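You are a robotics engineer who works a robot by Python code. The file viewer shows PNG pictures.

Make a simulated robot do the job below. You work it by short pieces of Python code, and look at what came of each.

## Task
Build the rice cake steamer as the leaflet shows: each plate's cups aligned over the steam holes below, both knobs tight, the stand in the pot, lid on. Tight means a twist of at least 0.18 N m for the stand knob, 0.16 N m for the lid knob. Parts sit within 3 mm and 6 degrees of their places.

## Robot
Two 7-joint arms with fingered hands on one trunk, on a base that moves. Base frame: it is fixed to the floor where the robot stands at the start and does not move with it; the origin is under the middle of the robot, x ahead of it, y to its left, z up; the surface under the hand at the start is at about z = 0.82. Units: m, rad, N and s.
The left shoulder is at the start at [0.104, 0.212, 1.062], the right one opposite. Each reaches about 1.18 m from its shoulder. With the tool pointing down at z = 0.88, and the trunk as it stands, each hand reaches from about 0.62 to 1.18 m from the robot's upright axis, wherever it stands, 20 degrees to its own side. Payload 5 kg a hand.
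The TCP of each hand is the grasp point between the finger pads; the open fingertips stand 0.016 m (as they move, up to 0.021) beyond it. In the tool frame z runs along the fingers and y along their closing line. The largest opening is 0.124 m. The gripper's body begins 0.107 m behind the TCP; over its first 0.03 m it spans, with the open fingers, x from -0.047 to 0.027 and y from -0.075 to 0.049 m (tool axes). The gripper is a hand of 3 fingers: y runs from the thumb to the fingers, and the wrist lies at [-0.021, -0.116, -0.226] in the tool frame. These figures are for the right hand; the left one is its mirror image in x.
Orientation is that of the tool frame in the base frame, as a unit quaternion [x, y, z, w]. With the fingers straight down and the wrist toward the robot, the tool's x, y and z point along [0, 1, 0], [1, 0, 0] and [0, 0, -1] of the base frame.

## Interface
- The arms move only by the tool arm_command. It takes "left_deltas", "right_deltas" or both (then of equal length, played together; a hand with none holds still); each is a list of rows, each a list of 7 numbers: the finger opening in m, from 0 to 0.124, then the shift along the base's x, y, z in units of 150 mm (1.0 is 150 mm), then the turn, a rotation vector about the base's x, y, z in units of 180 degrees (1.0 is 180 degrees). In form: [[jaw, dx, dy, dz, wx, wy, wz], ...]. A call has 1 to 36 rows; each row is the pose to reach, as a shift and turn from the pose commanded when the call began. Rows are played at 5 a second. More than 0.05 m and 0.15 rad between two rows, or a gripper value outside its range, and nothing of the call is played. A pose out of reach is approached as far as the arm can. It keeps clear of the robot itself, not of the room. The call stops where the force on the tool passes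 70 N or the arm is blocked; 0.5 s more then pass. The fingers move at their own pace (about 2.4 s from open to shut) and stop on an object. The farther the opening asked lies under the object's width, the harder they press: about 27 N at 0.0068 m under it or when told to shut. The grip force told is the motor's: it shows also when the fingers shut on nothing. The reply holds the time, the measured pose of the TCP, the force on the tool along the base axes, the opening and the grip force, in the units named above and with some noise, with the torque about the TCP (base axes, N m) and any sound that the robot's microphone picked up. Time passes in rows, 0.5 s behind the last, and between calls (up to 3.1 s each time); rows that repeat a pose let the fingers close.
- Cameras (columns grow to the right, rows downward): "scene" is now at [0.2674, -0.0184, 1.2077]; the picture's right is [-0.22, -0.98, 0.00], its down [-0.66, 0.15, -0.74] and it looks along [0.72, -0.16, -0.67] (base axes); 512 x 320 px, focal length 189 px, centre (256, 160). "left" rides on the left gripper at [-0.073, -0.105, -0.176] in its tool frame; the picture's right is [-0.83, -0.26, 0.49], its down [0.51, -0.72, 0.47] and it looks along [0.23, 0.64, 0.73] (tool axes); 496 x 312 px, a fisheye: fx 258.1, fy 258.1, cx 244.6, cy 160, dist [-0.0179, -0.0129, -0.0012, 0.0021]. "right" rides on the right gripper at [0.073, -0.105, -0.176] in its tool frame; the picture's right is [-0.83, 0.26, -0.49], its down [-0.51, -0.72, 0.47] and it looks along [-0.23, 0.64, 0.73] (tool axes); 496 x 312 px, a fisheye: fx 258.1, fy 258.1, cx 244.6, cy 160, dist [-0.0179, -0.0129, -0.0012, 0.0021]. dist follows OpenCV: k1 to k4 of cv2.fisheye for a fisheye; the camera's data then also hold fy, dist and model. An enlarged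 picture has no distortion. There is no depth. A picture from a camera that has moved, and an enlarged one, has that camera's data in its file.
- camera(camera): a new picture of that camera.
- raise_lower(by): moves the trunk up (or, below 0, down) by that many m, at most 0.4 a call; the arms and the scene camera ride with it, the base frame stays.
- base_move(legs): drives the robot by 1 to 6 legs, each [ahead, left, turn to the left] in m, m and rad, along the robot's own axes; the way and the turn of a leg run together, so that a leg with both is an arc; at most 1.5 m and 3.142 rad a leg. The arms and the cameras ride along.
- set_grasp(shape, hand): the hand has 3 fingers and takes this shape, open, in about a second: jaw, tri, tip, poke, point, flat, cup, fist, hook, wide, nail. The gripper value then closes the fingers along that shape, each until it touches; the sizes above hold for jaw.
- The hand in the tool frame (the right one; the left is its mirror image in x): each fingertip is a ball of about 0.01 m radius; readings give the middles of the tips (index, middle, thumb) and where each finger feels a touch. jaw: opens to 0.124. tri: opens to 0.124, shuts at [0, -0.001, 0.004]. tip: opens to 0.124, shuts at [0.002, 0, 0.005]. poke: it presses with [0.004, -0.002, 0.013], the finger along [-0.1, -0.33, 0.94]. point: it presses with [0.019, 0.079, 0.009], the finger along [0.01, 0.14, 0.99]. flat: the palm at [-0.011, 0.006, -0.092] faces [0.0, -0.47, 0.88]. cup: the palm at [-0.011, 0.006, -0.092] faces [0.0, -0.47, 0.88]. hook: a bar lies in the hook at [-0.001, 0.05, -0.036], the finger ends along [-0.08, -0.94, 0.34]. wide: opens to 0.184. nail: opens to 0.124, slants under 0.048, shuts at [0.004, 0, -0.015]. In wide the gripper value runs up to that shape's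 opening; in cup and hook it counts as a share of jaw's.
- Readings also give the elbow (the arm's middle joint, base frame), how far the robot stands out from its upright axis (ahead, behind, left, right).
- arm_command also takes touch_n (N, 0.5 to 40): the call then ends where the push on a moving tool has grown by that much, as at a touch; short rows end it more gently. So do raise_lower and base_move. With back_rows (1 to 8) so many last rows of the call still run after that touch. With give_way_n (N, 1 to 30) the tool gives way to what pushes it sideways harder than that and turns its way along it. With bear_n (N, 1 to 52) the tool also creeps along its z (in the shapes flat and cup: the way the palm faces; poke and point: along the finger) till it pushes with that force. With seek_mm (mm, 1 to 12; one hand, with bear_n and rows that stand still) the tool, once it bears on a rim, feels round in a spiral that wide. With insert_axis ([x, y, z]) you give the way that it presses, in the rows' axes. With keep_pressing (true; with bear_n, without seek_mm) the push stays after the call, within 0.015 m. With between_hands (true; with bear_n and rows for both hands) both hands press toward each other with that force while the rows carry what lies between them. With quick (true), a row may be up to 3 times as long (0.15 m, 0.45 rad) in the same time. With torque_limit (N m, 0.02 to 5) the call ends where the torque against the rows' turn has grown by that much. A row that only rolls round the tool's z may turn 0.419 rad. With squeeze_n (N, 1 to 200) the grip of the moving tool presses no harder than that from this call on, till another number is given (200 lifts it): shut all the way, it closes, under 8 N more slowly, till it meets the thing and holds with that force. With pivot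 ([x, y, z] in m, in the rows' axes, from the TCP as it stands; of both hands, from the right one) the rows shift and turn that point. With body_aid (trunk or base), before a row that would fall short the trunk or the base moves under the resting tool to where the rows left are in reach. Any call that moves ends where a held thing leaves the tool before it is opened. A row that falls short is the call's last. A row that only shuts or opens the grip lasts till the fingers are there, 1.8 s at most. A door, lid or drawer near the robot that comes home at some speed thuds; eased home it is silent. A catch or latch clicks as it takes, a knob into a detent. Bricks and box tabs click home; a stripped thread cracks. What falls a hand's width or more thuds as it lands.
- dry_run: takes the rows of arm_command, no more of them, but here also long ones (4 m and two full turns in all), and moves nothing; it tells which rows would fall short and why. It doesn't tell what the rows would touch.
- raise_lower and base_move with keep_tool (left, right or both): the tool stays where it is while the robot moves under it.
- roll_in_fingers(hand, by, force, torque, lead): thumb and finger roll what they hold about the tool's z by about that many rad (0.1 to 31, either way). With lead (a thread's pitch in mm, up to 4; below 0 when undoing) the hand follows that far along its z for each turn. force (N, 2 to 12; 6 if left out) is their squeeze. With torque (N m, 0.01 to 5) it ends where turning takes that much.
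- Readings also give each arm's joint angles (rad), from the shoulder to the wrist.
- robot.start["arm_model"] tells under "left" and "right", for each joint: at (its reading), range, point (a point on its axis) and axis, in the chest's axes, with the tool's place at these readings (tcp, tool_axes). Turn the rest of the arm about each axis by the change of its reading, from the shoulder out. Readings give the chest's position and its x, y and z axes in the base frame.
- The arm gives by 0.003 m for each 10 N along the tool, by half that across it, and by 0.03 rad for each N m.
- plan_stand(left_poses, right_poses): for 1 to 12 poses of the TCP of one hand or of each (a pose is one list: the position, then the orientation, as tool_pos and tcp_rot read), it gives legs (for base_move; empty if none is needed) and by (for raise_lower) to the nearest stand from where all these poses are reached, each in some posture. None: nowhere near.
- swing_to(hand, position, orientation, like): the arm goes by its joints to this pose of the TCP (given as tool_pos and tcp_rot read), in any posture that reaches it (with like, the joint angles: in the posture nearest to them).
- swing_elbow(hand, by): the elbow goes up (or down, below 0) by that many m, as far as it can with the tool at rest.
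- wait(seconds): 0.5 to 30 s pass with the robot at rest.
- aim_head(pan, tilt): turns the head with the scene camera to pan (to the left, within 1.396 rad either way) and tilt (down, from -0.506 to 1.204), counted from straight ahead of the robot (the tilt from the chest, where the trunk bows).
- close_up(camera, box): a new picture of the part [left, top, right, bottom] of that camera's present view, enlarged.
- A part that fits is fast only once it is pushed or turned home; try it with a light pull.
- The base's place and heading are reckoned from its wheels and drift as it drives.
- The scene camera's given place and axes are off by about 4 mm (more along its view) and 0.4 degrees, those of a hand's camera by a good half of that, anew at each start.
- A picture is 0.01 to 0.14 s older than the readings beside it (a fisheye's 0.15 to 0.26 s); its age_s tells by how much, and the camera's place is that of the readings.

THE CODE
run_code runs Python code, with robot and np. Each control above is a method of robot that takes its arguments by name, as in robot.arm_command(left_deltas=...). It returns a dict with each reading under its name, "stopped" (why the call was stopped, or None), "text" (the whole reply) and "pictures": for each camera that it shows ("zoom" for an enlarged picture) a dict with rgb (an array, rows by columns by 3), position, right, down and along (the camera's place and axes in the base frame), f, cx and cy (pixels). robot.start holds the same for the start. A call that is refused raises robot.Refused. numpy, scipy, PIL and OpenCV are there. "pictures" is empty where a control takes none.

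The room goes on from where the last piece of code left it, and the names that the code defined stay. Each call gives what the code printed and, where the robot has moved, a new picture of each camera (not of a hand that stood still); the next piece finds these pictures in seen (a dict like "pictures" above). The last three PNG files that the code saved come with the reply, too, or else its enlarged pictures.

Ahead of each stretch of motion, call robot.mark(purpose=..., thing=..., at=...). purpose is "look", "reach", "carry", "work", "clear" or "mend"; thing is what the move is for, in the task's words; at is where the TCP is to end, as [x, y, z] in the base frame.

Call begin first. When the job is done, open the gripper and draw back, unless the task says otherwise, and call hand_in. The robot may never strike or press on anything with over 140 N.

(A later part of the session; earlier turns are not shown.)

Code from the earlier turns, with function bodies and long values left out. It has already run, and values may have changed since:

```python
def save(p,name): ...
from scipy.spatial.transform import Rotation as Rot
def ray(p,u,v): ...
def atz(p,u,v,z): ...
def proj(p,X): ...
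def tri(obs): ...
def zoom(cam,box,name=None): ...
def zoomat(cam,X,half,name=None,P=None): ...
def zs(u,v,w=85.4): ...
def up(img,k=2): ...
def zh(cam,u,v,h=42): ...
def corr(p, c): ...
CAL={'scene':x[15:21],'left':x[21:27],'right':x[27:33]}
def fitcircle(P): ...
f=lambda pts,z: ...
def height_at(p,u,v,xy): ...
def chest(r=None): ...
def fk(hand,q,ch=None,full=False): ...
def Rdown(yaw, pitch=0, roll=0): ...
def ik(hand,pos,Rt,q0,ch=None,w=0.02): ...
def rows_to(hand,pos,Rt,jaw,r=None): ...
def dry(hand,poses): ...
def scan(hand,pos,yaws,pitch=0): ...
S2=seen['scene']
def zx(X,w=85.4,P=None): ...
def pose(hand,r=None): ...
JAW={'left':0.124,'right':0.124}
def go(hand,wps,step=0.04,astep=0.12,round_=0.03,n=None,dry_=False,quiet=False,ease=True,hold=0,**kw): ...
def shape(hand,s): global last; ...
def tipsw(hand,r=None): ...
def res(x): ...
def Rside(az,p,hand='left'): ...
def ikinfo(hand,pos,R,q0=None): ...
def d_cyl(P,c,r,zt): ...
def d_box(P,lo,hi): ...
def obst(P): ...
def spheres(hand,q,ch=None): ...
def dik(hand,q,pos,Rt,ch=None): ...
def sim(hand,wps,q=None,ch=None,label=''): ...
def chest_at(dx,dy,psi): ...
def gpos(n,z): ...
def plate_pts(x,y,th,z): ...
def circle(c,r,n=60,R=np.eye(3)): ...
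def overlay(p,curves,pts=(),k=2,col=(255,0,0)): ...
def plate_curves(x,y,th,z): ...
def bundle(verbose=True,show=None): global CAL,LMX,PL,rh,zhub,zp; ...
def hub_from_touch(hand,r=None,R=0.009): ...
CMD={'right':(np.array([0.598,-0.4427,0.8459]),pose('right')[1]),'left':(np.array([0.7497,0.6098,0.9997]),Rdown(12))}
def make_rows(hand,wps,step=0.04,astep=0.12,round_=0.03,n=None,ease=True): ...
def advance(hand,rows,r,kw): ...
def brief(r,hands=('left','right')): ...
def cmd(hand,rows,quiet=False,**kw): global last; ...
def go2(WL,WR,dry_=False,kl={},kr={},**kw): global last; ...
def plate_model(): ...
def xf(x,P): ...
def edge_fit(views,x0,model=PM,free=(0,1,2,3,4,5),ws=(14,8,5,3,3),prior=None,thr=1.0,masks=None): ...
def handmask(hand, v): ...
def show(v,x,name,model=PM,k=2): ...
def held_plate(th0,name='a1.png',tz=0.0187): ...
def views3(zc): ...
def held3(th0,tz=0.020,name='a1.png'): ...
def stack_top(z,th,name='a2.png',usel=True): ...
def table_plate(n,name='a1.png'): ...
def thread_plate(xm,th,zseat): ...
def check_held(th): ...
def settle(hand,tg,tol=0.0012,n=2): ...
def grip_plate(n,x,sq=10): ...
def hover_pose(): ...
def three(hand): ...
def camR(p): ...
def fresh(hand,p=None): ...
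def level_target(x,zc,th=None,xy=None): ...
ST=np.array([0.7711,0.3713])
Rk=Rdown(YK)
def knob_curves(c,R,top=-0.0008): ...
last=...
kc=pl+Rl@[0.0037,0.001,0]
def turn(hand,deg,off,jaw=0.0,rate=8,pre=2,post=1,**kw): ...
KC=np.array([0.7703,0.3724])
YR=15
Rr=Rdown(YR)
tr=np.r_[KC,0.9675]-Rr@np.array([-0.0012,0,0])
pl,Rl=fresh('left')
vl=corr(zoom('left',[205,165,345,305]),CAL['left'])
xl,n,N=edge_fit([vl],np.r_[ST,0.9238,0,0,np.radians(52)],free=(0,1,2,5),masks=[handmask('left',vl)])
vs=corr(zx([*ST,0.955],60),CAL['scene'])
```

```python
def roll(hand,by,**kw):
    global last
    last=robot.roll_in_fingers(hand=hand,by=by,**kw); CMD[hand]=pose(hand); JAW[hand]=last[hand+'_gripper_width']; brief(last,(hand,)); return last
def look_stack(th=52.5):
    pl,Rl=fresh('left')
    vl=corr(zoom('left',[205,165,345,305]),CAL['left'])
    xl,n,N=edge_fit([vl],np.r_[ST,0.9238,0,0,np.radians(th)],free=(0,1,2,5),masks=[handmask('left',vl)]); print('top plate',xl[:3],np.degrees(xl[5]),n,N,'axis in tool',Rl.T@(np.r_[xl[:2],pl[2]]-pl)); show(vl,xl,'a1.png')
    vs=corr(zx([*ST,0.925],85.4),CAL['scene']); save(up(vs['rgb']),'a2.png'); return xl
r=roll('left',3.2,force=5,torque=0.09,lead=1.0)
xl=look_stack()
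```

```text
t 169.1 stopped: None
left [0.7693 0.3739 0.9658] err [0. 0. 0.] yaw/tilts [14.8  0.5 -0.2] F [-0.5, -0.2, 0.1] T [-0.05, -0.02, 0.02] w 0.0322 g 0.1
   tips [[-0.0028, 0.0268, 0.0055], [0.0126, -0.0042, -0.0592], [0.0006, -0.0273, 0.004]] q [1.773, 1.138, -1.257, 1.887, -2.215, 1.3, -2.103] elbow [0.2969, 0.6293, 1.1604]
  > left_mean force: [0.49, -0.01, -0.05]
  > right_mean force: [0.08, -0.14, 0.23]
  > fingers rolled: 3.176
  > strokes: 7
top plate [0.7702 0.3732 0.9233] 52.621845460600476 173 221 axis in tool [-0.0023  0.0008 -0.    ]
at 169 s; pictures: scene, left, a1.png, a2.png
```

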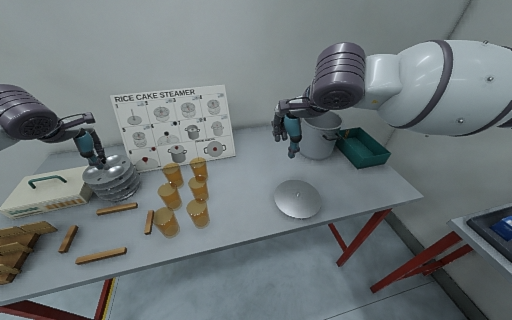

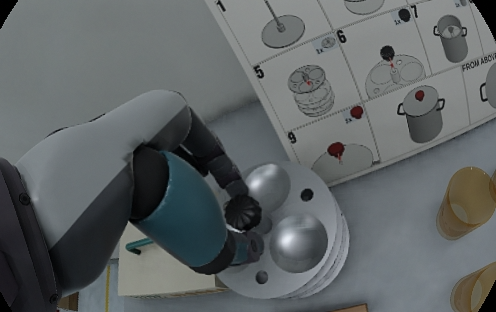

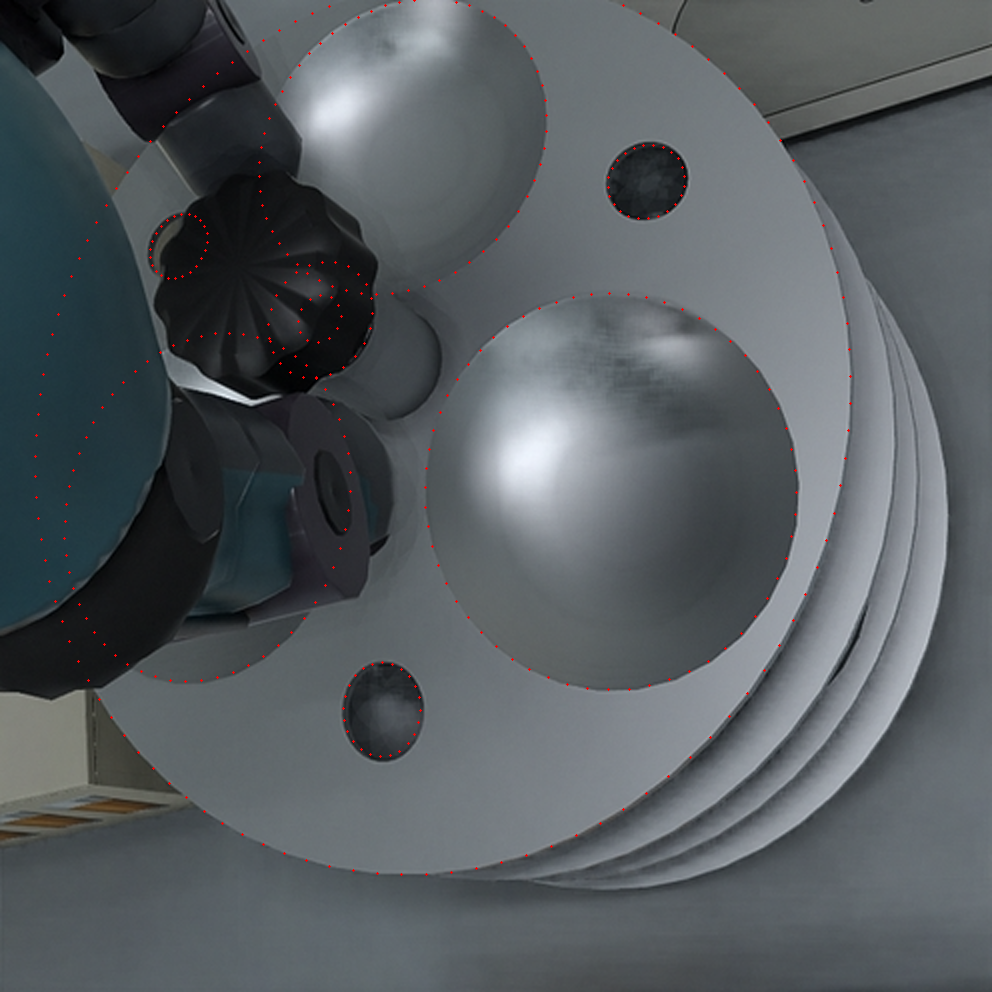

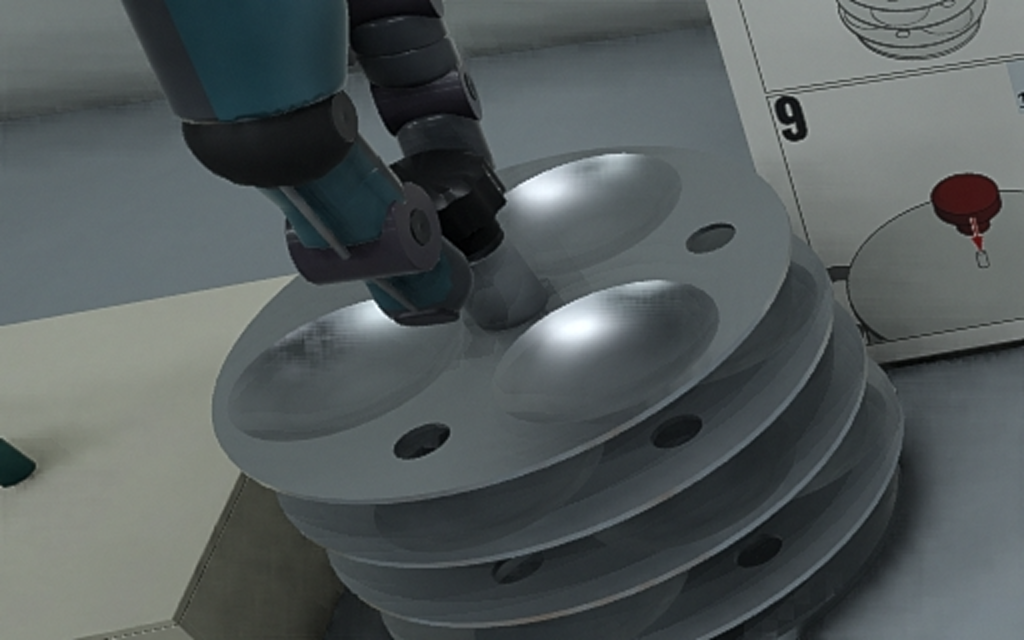

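```python
r=roll('left',6.3,force=5,torque=0.09,lead=1.0)
xl=look_stack()
a=zoom('scene',[98,149,116,160.25]); save(a,'a3.png')
```

```text
t 187.7 stopped: None
left [0.769  0.3742 0.9642] err [0. 0. 0.] yaw/tilts [14.8  0.5 -0.2] F [0.3, -0.4, -0.7] T [-0.01, -0.02, 0.0] w 0.0315 g 0.1
   tips [[-0.005, 0.0262, 0.0055], [0.0126, -0.0042, -0.0592], [0.0043, -0.0278, 0.0029]] q [1.773, 1.138, -1.257, 1.887, -2.215, 1.299, -2.103] elbow [0.2996, 0.6294, 1.162]
  > left_mean force: [0.15, 0.35, -0.03]
  > right_mean force: [-0.08, -0.03, 0.05]
  > fingers rolled: 6.283
  > strokes: 8
top plate [0.7724 0.3708 0.9225] 51.98594875361904 64 97 axis in tool [-0.0057  0.002  -0.    ]
at 188 s; pictures: scene, a1.png, a2.png, a3.png
```

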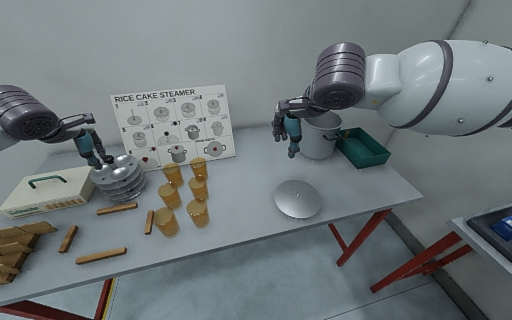

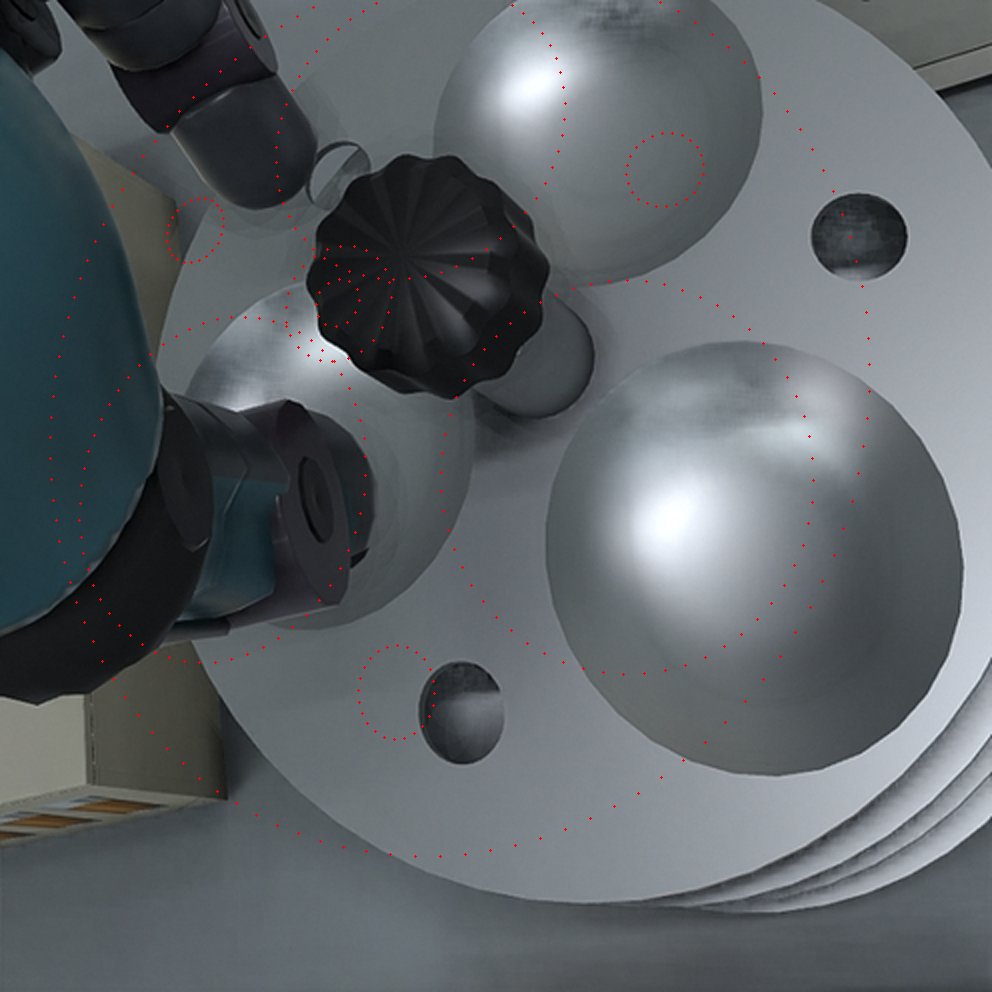

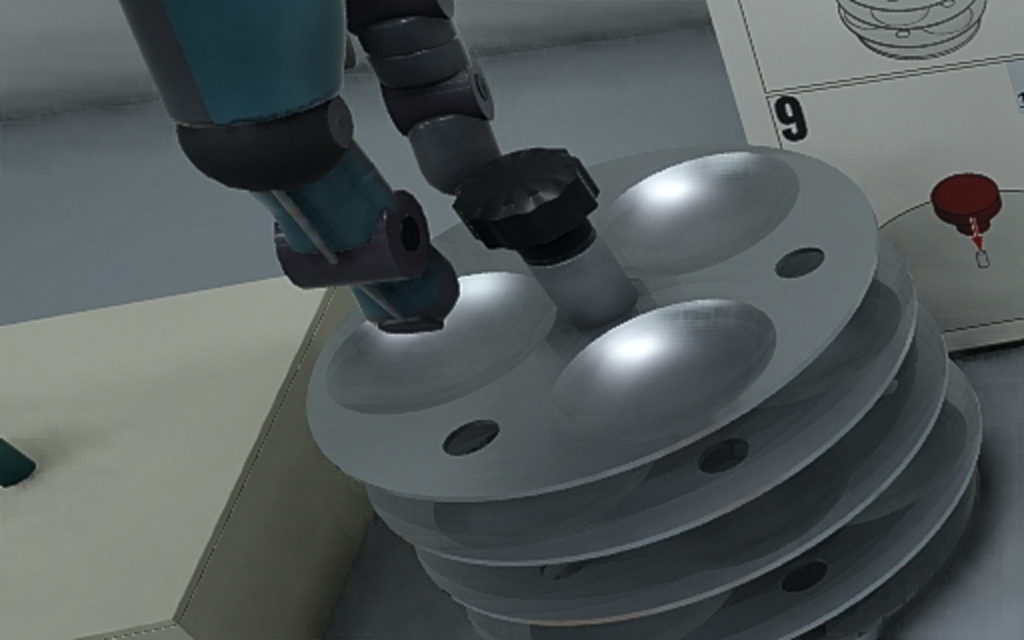

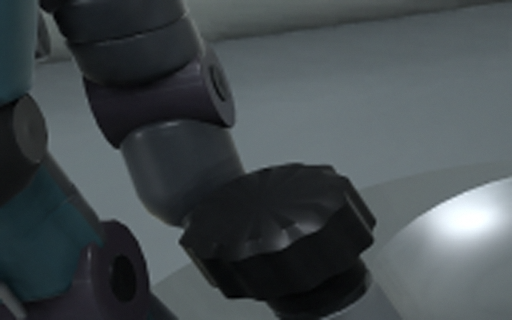

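```python
vs=corr(zx([0.779,0.352,0.90],85.4),CAL['scene']); vl=corr(zoom('left',[225,160,375,310]),CAL['left'])
k=atz(vs,*proj(vs,atz(corr(zx([*ST,0.925],85.4),CAL['scene']),530/2,180/2,0.969))[0],0.969); print(k)
best=None
for th in [40,45,50]:
    x,n,N=edge_fit([vs,vl],np.r_[k[:2],0.9238,0,0,np.radians(th)],masks=[handmask('left',v) for v in (vs,vl)],ws=(20,14,8,5,3,3))
    if best is None or n>best[1]: best=(x,n,N)
x=best[0]; print(x[:3],np.degrees(x[3:]),best[1:])
ST=x[:2].copy()
def stack_curves(xy,ths,z0=0.8457):
    return [c for i,t in enumerate(ths) for c in [circle([*xy,z0+0.026*i],0.0703,120)]+[circle(q,0.0061,16) for q in plate_pts(*xy,np.radians(t),z0+0.026*i)[1:]]]
t=np.degrees(x[5])
save(overlay(vs,stack_curves(ST,[t+60,t,t+60,t])),'a2.png'); show(vl,x,'a1.png'); save(up(vs['rgb']),'a3.png')
```

```text
[0.769  0.3461 0.969 ]
[0.7658 0.3487 0.9238] [ 0.2532 -0.3307 38.22  ] (360, 610)
at 188 s; pictures: a2.png, a1.png, a3.png
```

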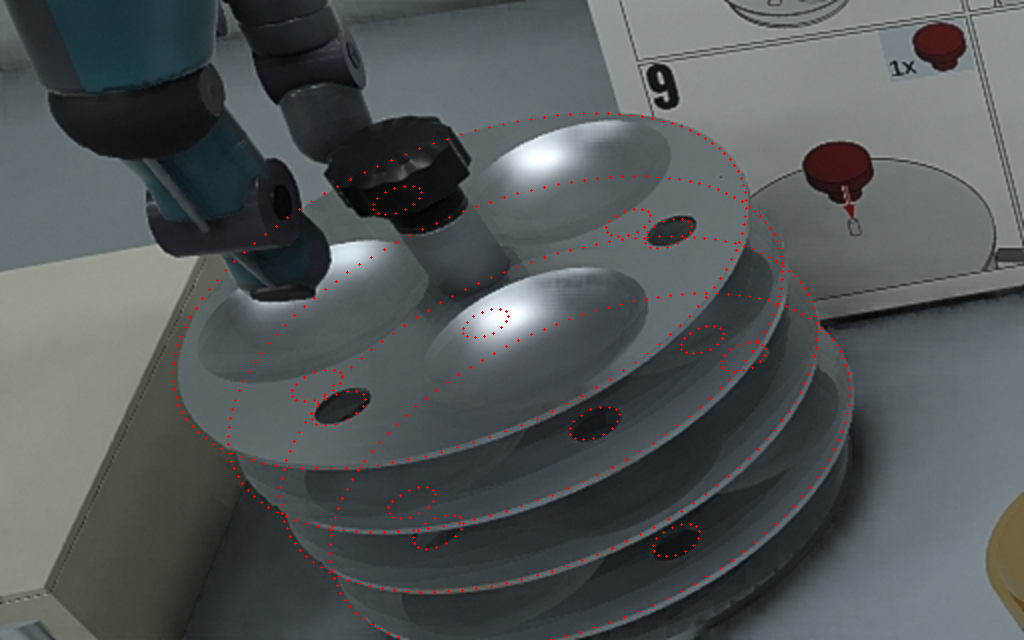

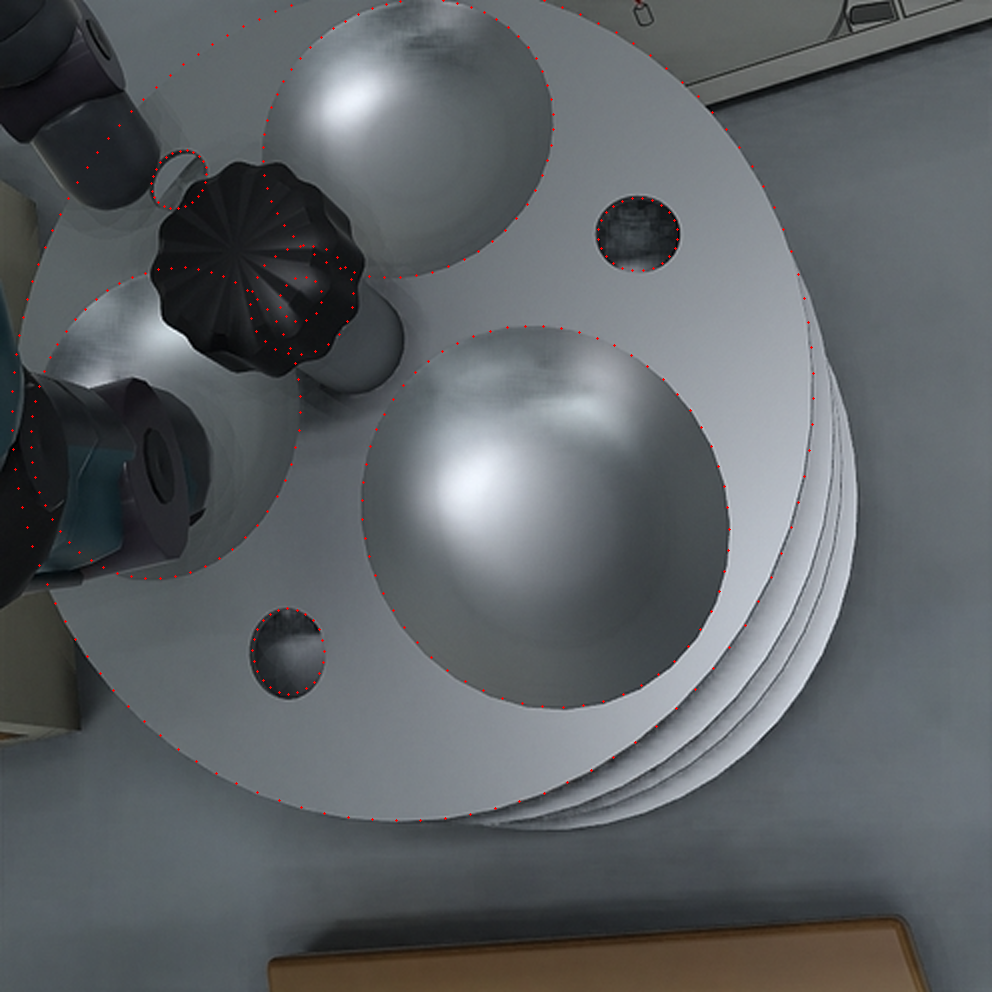

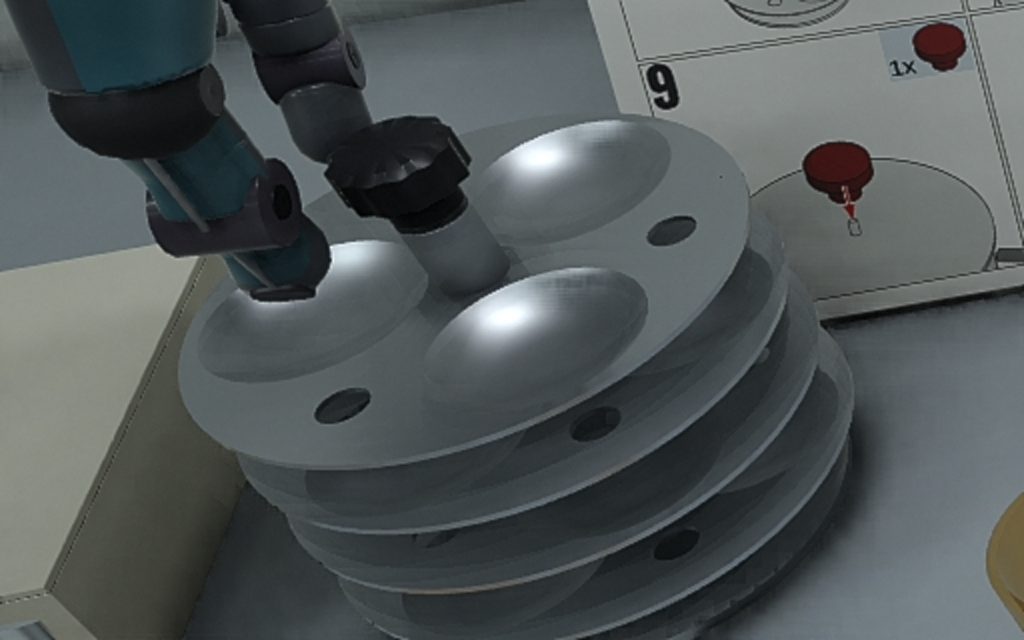

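```python
KC=np.array([0.7657,0.3487]); JOFF=np.array([0.0032,0.0003,0])
def kpos(yaw,z): return np.r_[KC,z]-Rdown(yaw)@JOFF
robot.mark(purpose='work',thing='black stand knob',at=[float(v) for v in kpos(62,0.9675)])
p0=CMD['left'][0]
r=go('left',[(p0+[0,0,0.028],Rdown(22),0.05),(kpos(45,0.998),Rdown(45),0.05)],round_=0.01,step=0.02,quiet=True)
shape('left','jaw')
r=go('left',[(kpos(62,0.99),Rdown(62),0.055),(kpos(62,0.9675),Rdown(62),0.04)],n=9,round_=0.005)
xl=look_stack(38.2)
```

```text
t 190.6 stopped: None
left [0.7688 0.3475 0.9979] err [ 1.   1.3 -0.1] yaw/tilts [44.8  0.  -0. ] F [0.1, -0.5, -0.4] T [0.0, -0.02, 0.02] w 0.1115 g 0.0
   tips [[-0.0084, 0.072, 0.0042], [0.0152, 0.065, 0.005], [-0.0001, -0.0731, 0.0022]] q [1.848, 0.988, -1.269, 1.887, -2.309, 1.738, -1.59] elbow [0.3618, 0.5938, 1.1634]
t 193.1 stopped: None
left [0.769  0.3484 0.9685] err [0.6 1.5 1. ] yaw/tilts [61.8 -0.   0.1] F [-0.6, 0.5, 0.7] T [-0.02, 0.03, 0.0] w 0.04 g 0.0
   tips [[-0.0083, 0.0286, 0.0052], [0.0149, 0.0308, 0.0055], [0.0, -0.0315, 0.0034]] q [1.855, 0.922, -1.335, 1.822, -2.307, 1.874, -1.311] elbow [0.3892, 0.5712, 1.1559]
  > left joints allow a turn about the tool's z of: [1.571, -4.538]
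top plate [0.7657 0.3487 0.9244] 38.33816406240466 185 230 axis in tool [ 0.0038 -0.0011 -0.    ]
at 193 s; pictures: scene, left, a1.png, a2.png
```

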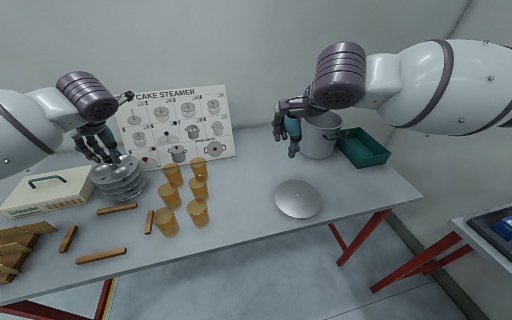

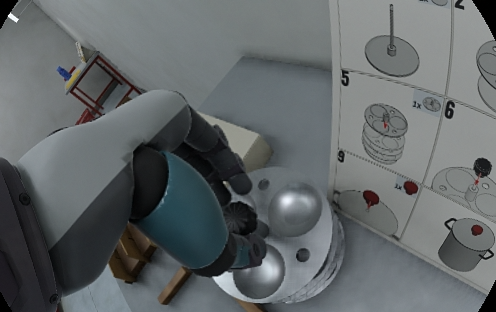

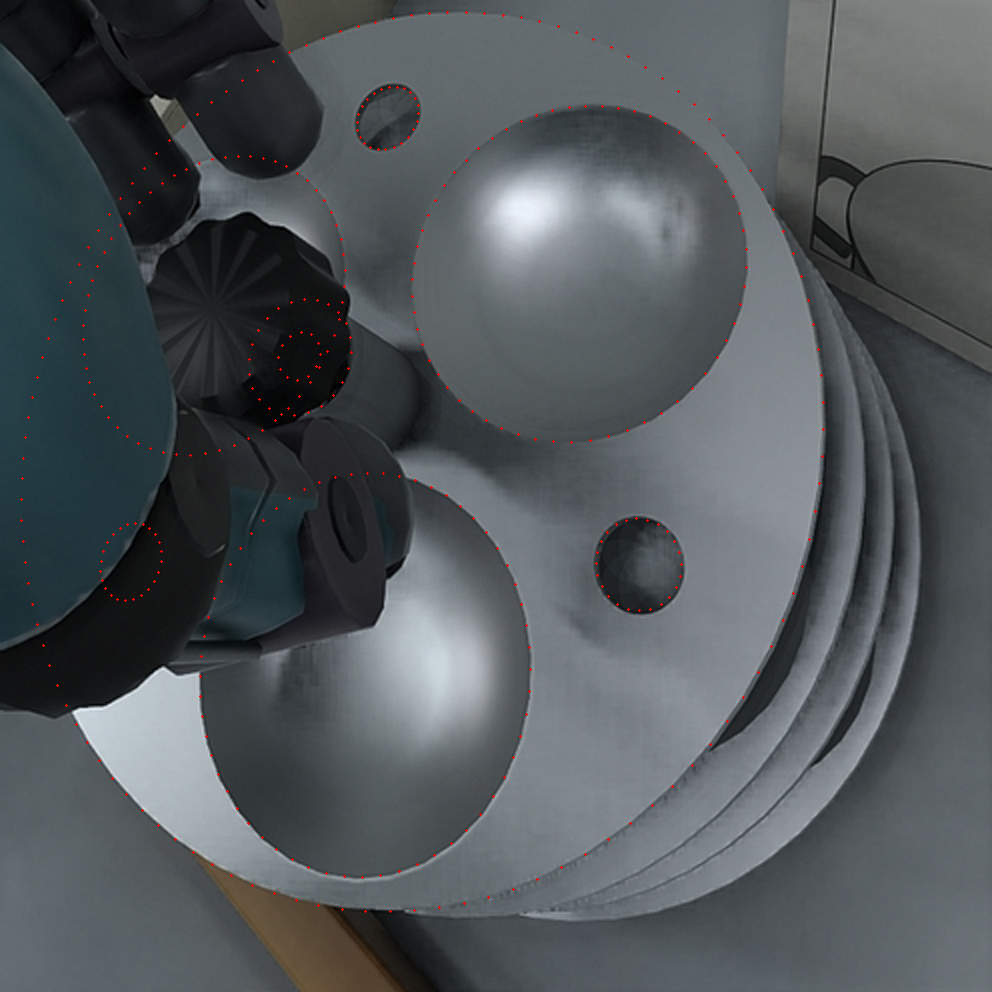

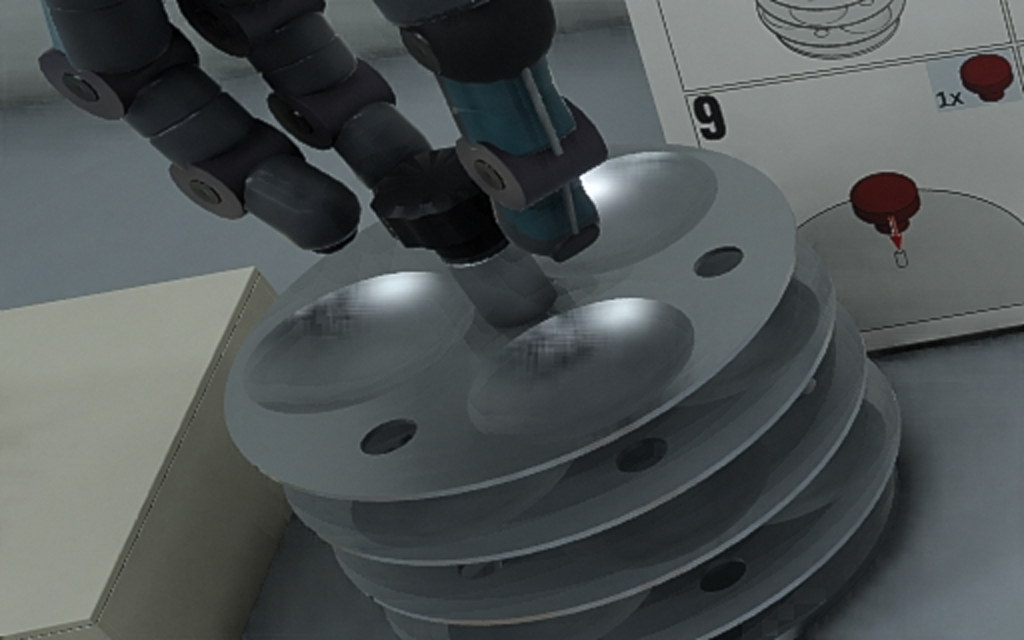

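```python
r=cmd('left',[[0.0,0,0,0,0,0,0]]*2,squeeze_n=20)
if three('left') or True:
    c,_=hub_from_touch('left',R=0.0143) if all(t is not None for t in last['left_touch']) else (np.array([0.0038,-0.001]),0)
    r=turn('left',-70,[c[0],c[1],0],rate=6,pre=3,bear_n=10,torque_limit=0.22)
    xl=look_stack(38.2)
```

```text
t 194.9 stopped: None
left [0.7694 0.3483 0.9686] err [1.  1.4 1.1] yaw/tilts [61.8 -0.   0.1] F [0.4, -0.6, 0.4] T [0.0, -0.03, 0.03] w 0.0172 g 13.8
   tips [[-0.0091, 0.0142, 0.0052], [0.0163, 0.0151, 0.005], [-0.0001, -0.0253, 0.004]] q [1.855, 0.922, -1.335, 1.822, -2.307, 1.874, -1.311] elbow [0.3892, 0.5712, 1.1559]
  > left_mean force: [0.41, 0.05, 0.05]
  > left_touch: [[-0.0053, 0.0092, 0.0054], [0.0129, 0.0079, 0.0049], [0.0003, -0.0183, 0.0043]]
  > right_mean force: [-0.05, -0.06, 0.0]
  > left joints allow a turn about the tool's z of: [1.571, -4.538]
[ 0.0026 -0.002 ] [125.  44. -98.]
t 198.6 stopped: None
left [0.7675 0.3404 0.9667] err [0. 0. 0.] yaw/tilts [-8.  -0.2  0.2] F [-2.5, -0.1, 11.0] T [-0.01, 0.06, 0.03] w 0.0161 g 19.5
   tips [[-0.0089, 0.0131, 0.0058], [0.0152, 0.0136, 0.0038], [-0.0008, -0.0244, 0.0033]] q [1.82, 1.155, -1.312, 1.869, -2.03, 1.087, -2.501] elbow [0.2959, 0.6335, 1.1716]
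  > left_touch: [[-0.0049, 0.0084, 0.0048], [0.011, 0.0093, 0.0046], [-0.0002, -0.0176, 0.003]]
  > left joints allow a turn about the tool's z of: [0.349, -5.76]
top plate [0.766  0.3482 0.9229] 36.56698939401683 178 211 axis in tool [ 0.0055 -0.0018  0.    ]
at 199 s; pictures: scene, left, a1.png, a2.png
```

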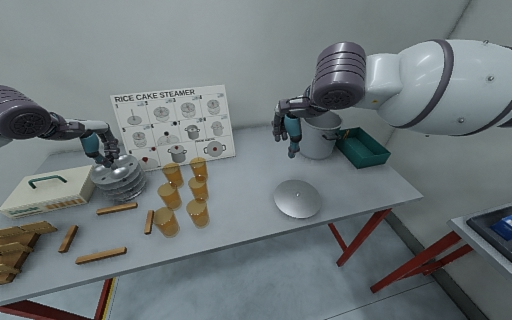

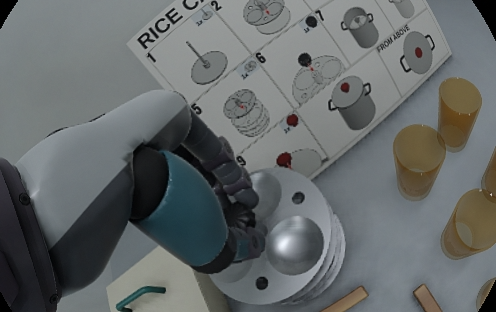

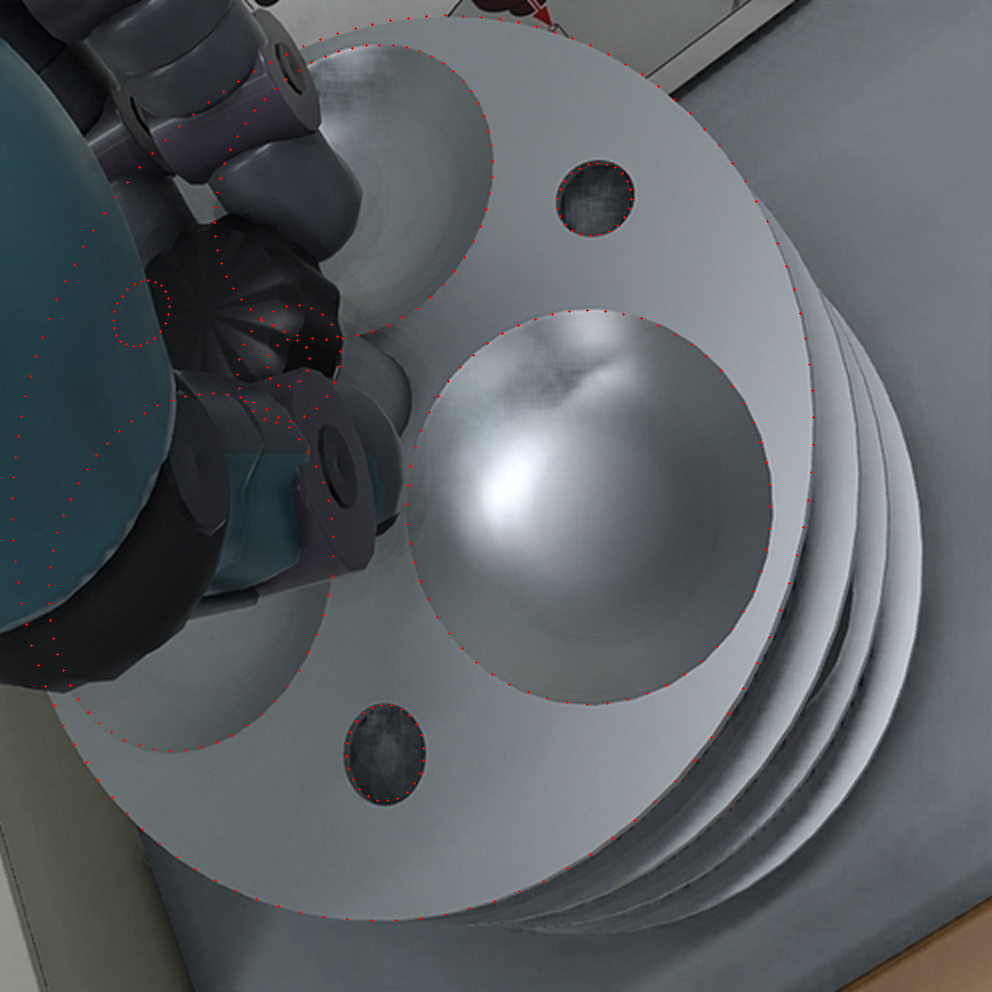

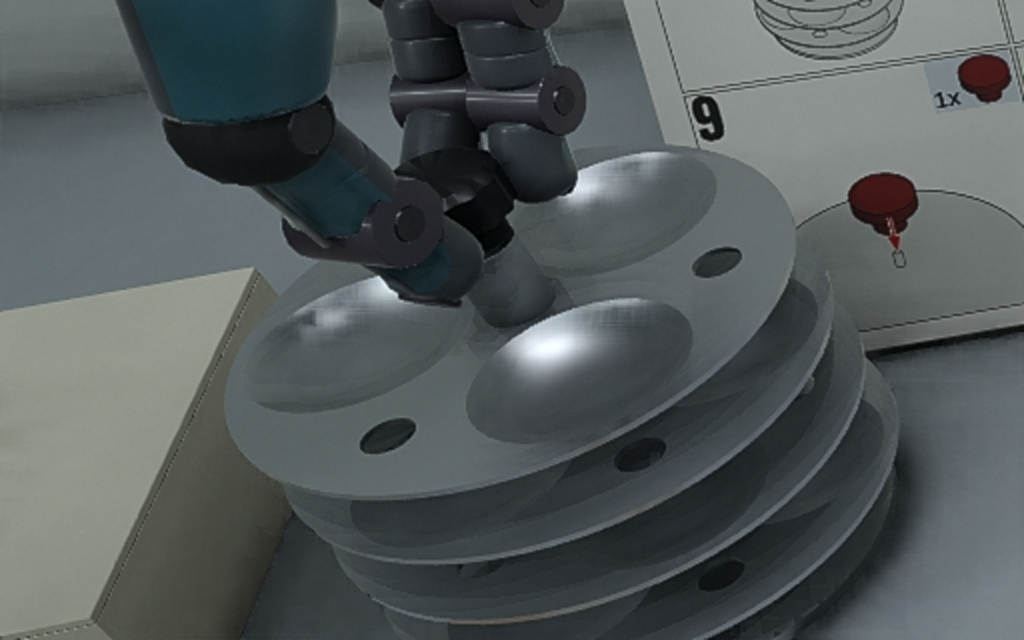

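```python
KC=np.array([0.7659,0.3484]); JOFF=np.array([0.0036,-0.0008,0])
def top_angle(th):
    vs=corr(zx([*ST,0.925],85.4),CAL['scene'])
    x,n,N=edge_fit([vs],np.r_[ST,0.9238,0,0,np.radians(th)],free=(0,1,5),masks=[handmask('left',vs)]); print('   top',x[:2],round(np.degrees(x[5]),1),n,N); save(up(vs['rgb']),'a2.png'); return x,n/N
def regrip(hand,C,off,y1,z,op,sq):
    p0,Rc=CMD[hand]; y0=np.degrees(np.arctan2(Rc[1,1],Rc[0,1]))
    W=[(np.r_[C,z]-Rdown(y)@off,Rdown(y),op) for y in np.linspace(y0,y1,5)[1:]]
    JAW[hand]=op; rows=make_rows(hand,W,astep=0.14,round_=0)
    rows=[[op,0,0,0,0,0,0]]+rows+[[0.0]+rows[-1][1:]]*2
    return cmd(hand,rows,squeeze_n=sq,quiet=True)
def tz(hand,r=None):
    r=r or last; return r[hand+'_ft_torque'][2]
th=37.8; zk=0.9675
for i in range(4):
    r=regrip('left',KC,JOFF,64,zk,0.04,20)
    T=r.get('left_touch'); print('grip',pose('left')[0],r['left_gripper_width'],r['left_grasp_force'],T)
    if r['stopped'] or not T or any(t is None for t in T): break
    r=turn('left',-74,JOFF,rate=7,pre=2,bear_n=10,torque_limit=0.22,quiet=True)
    print(i,'t',r['time'],pose('left')[0],'F',r['left_force'],'T',r['left_ft_torque'],r['stopped'])
    x,q=top_angle(th)
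    if r['stopped'] or abs(np.degrees(x[5])-th)>3 or q<0.55 or tz('left')>0.12: break
    th=np.degrees(x[5]); zk-=0.0002
```

```text
grip [0.7706 0.3488 0.9629] 0.0138 19.4 [[-0.0068, 0.0083, -0.0019], [0.011, 0.01, -0.0028], [0.0008, -0.0163, -0.0001]]
t 209.8 stopped: stopped in row 15 (left hand): the held thing left the tool; the commanded pose is now the measured one
left [0.7676 0.3454 0.9425] err [0. 0. 0.] yaw/tilts [0.5 0.1 0.4] F [1.1, -0.2, -0.6] T [0.0, 0.0, 0.03] w 0.0003 g 19.2
   tips [[-0.0066, 0.0013, 0.0033], [0.0147, 0.002, 0.003], [0.0014, -0.0056, 0.0003]] q [1.838, 1.15, -1.382, 1.892, -2.143, 1.117, -2.295] elbow [0.3024, 0.6333, 1.171]
  > left joints allow a turn about the tool's z of: [0.349, -5.585]
  > stopped in row 15 (left hand): the held thing left the tool; the commanded pose is now the measured one
0 t 209.8 [0.7676 0.3454 0.9425] F [1.1, -0.2, -0.6] T [0.0, 0.0, 0.03] stopped in row 15 (left hand): the held thing left the tool; the commanded pose is now the measured one
   top [0.7716 0.3511] 38.0 75 157
at 210 s; pictures: scene, left, a2.png
```

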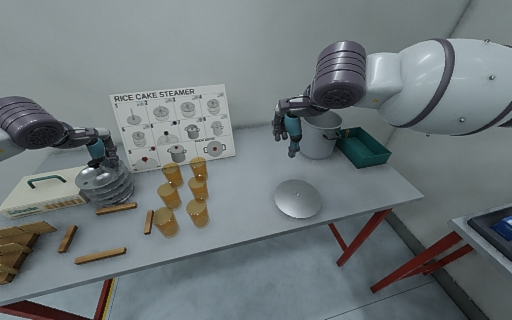

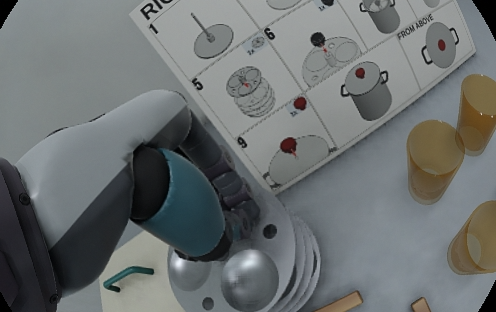

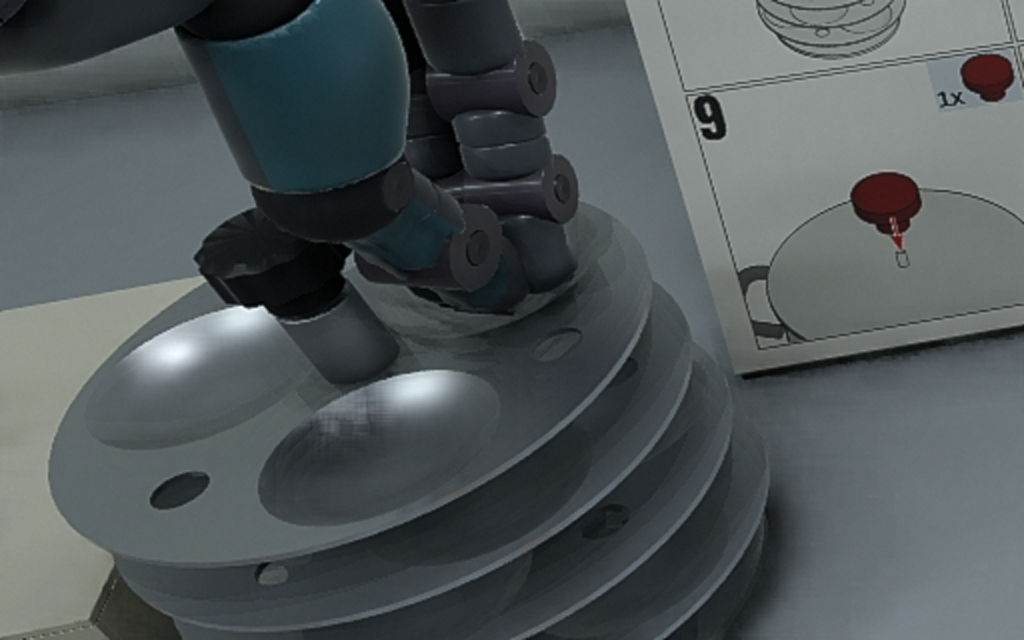

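```python
v0=corr(zx([*ST,0.925],85.4),CAL['scene']); k=atz(v0,270/2,240/2,0.967); print(k)
vs=corr(zx([*k[:2],0.885],96),CAL['scene']); vl=corr(zoom('left',[165,162,315,312]),CAL['left'])
res_=[]
for th in [20,28,36,44]:
    x,n,N=edge_fit([vs,vl],np.r_[k[:2],0.9238,0,0,np.radians(th)],masks=[handmask('left',v) for v in (vs,vl)],ws=(20,14,8,5,3,3)); res_.append((n,N,x)); print(n,N,x[:3],np.degrees(x[3:]))
x=max(res_,key=lambda a:a[0])[2]; t=np.degrees(x[5])
save(overlay(vs,stack_curves(x[:2],[t+60,t,t+60,t])),'a2.png'); show(vl,x,'a1.png')
d=np.abs(seen['scene']['rgb'].astype(int)-S2['rgb'].astype(int)).max(2); save(up(np.clip(d*4,0,255).astype(np.uint8)[120:300,0:260],4),'a3.png')
```

```text
[0.7551 0.3847 0.967 ]
227 353 [0.7517 0.3823 0.9242] [ 0.8128 -0.6233 26.7664]
231 355 [0.7517 0.3823 0.9242] [ 0.8211 -0.6317 26.7619]
224 354 [0.7517 0.3823 0.9242] [ 0.8171 -0.5946 26.7619]
139 235 [0.7515 0.3824 0.9272] [ 2.7359 -3.0047 45.8538]
at 210 s; pictures: a2.png, a1.png, a3.png
```

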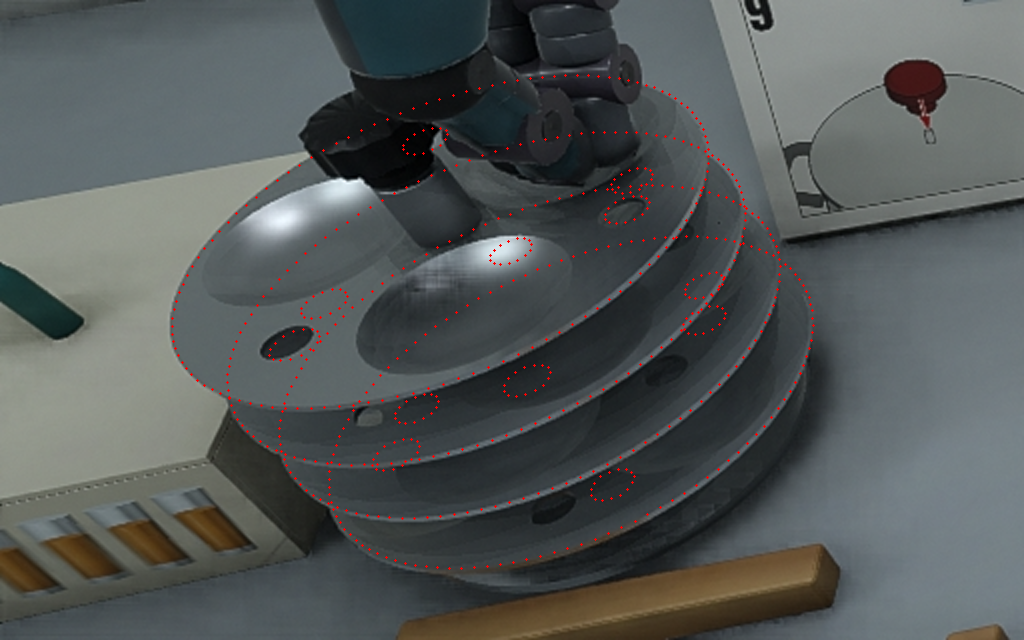

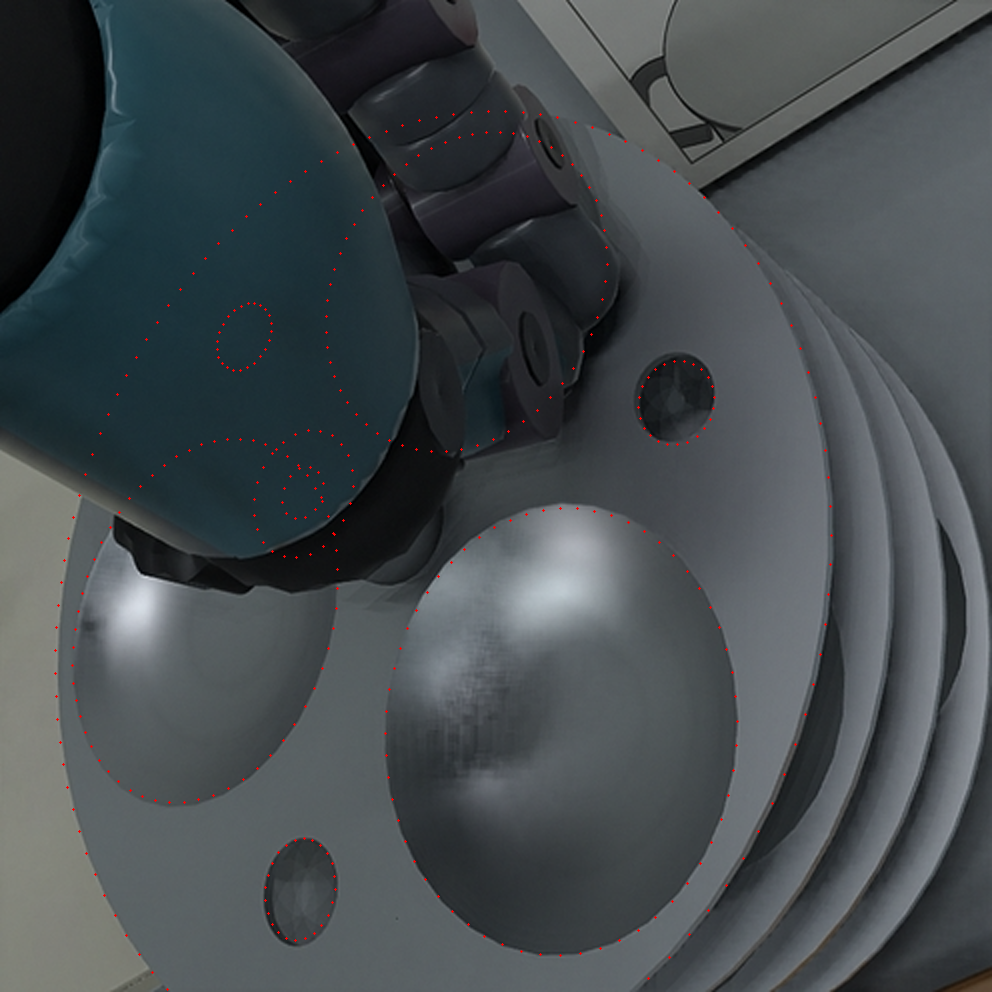

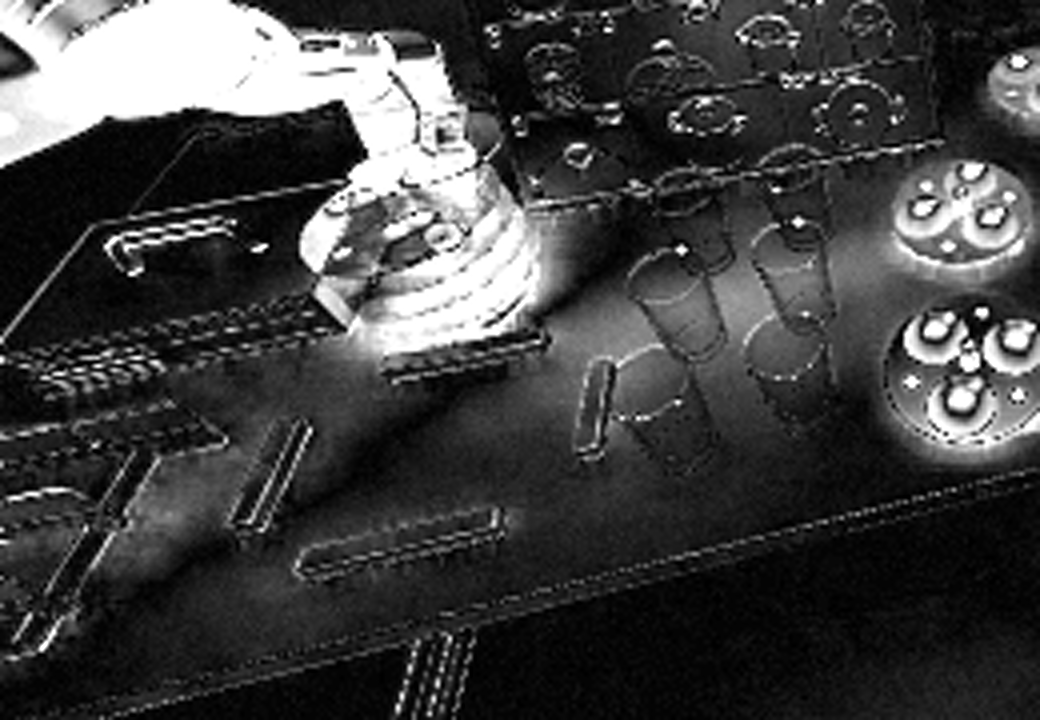

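```python
ST=x[:2].copy()
def hole_angle(v,u,w,lvl,xy=None):
    xy=ST if xy is None else xy
    P=atz(v,u/2,w/2,0.8457+0.026*(lvl-1)); d=P[:2]-xy; return round(np.degrees(np.arctan2(d[1],d[0])),1),round(np.degrees(np.arctan2(d[1],d[0]))%120,1),round(np.linalg.norm(d),4)
for u,w,l in [(287,342,4),(622,211,4),(370,416,3),(680,236,3),(665,370,2),(552,509,1)]: print(l,hole_angle(vs,u,w,l))
a=zx([*ST,0.88],64); save(up(np.clip(a['rgb'].astype(float)*1.8,0,255).astype(np.uint8)),'a1.png')
print(last['text'])
```

```text
4 (np.float64(143.3), np.float64(23.3), np.float64(0.0502))
4 (np.float64(-93.6), np.float64(26.4), np.float64(0.0487))
3 (np.float64(159.5), np.float64(39.5), np.float64(0.0528))
3 (np.float64(-77.8), np.float64(42.2), np.float64(0.0513))
2 (np.float64(-117.9), np.float64(2.1), np.float64(0.0491))
1 (np.float64(-172.4), np.float64(67.6), np.float64(0.0513))
time: 209.8
left_tool_pos: [0.7676, 0.3454, 0.9425]
left_tcp_rot: [0.704, 0.71, 0.002, -0.003]
left_force: [1.1, -0.2, -0.6]
left_ft_torque: [0.0, 0.0, 0.03]
left_gripper_width: 0.0003
left_grasp_force: 19.2
left_shape: jaw
left_fingertips: [[-0.0066, 0.0013, 0.0033], [0.0147, 0.002, 0.003], [0.0014, -0.0056, 0.0003]]
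left_joint angles: [1.838, 1.15, -1.382, 1.892, -2.143, 1.117, -2.295]
left_elbow: [0.3024, 0.6333, 1.171]
right_tool_pos: [0.6303, -0.2019, 1.0356]
right_tcp_rot: [0.675, 0.737, -0.002, 0.003]
right_force: [-0.2, -0.1, 0.1]
right_ft_torque: [0.02, 0.01, 0.0]
right_gripper_width: 0.0586
right_grasp_force: 0.1
right_shape: jaw
right_fingertips: [[0.0094, 0.0387, 0.0053], [-0.0161, 0.04, 0.0046], [-0.0001, -0.0401, 0.0042]]
right_joint angles: [2.126, 1.115, -1.511, 2.302, -2.07, 1.353, -1.997]
right_elbow: [0.3199, -0.626, 1.2336]
left joints allow a turn about the tool's z of: [0.349, -5.585]
trunk travel left (down, up): [-0.412, 0.152]
robot x, y, heading: [0.001, -0.0023, -0.001]
stands out: [0.824, 0.267, 0.718, 0.703]
chest position: [0.0595, -0.0009, 1.2265]
chest axes: [[0.8756, 0.0003, -0.483], [0.0, 1.0, 0.0006], [0.483, -0.0005, 0.8756]]
head pan, tilt: [-0.222, 0.74]
stopped in row 15 (left hand): the held thing left the tool; the commanded pose is now the measured one
at 210 s; pictures: a1.png
```

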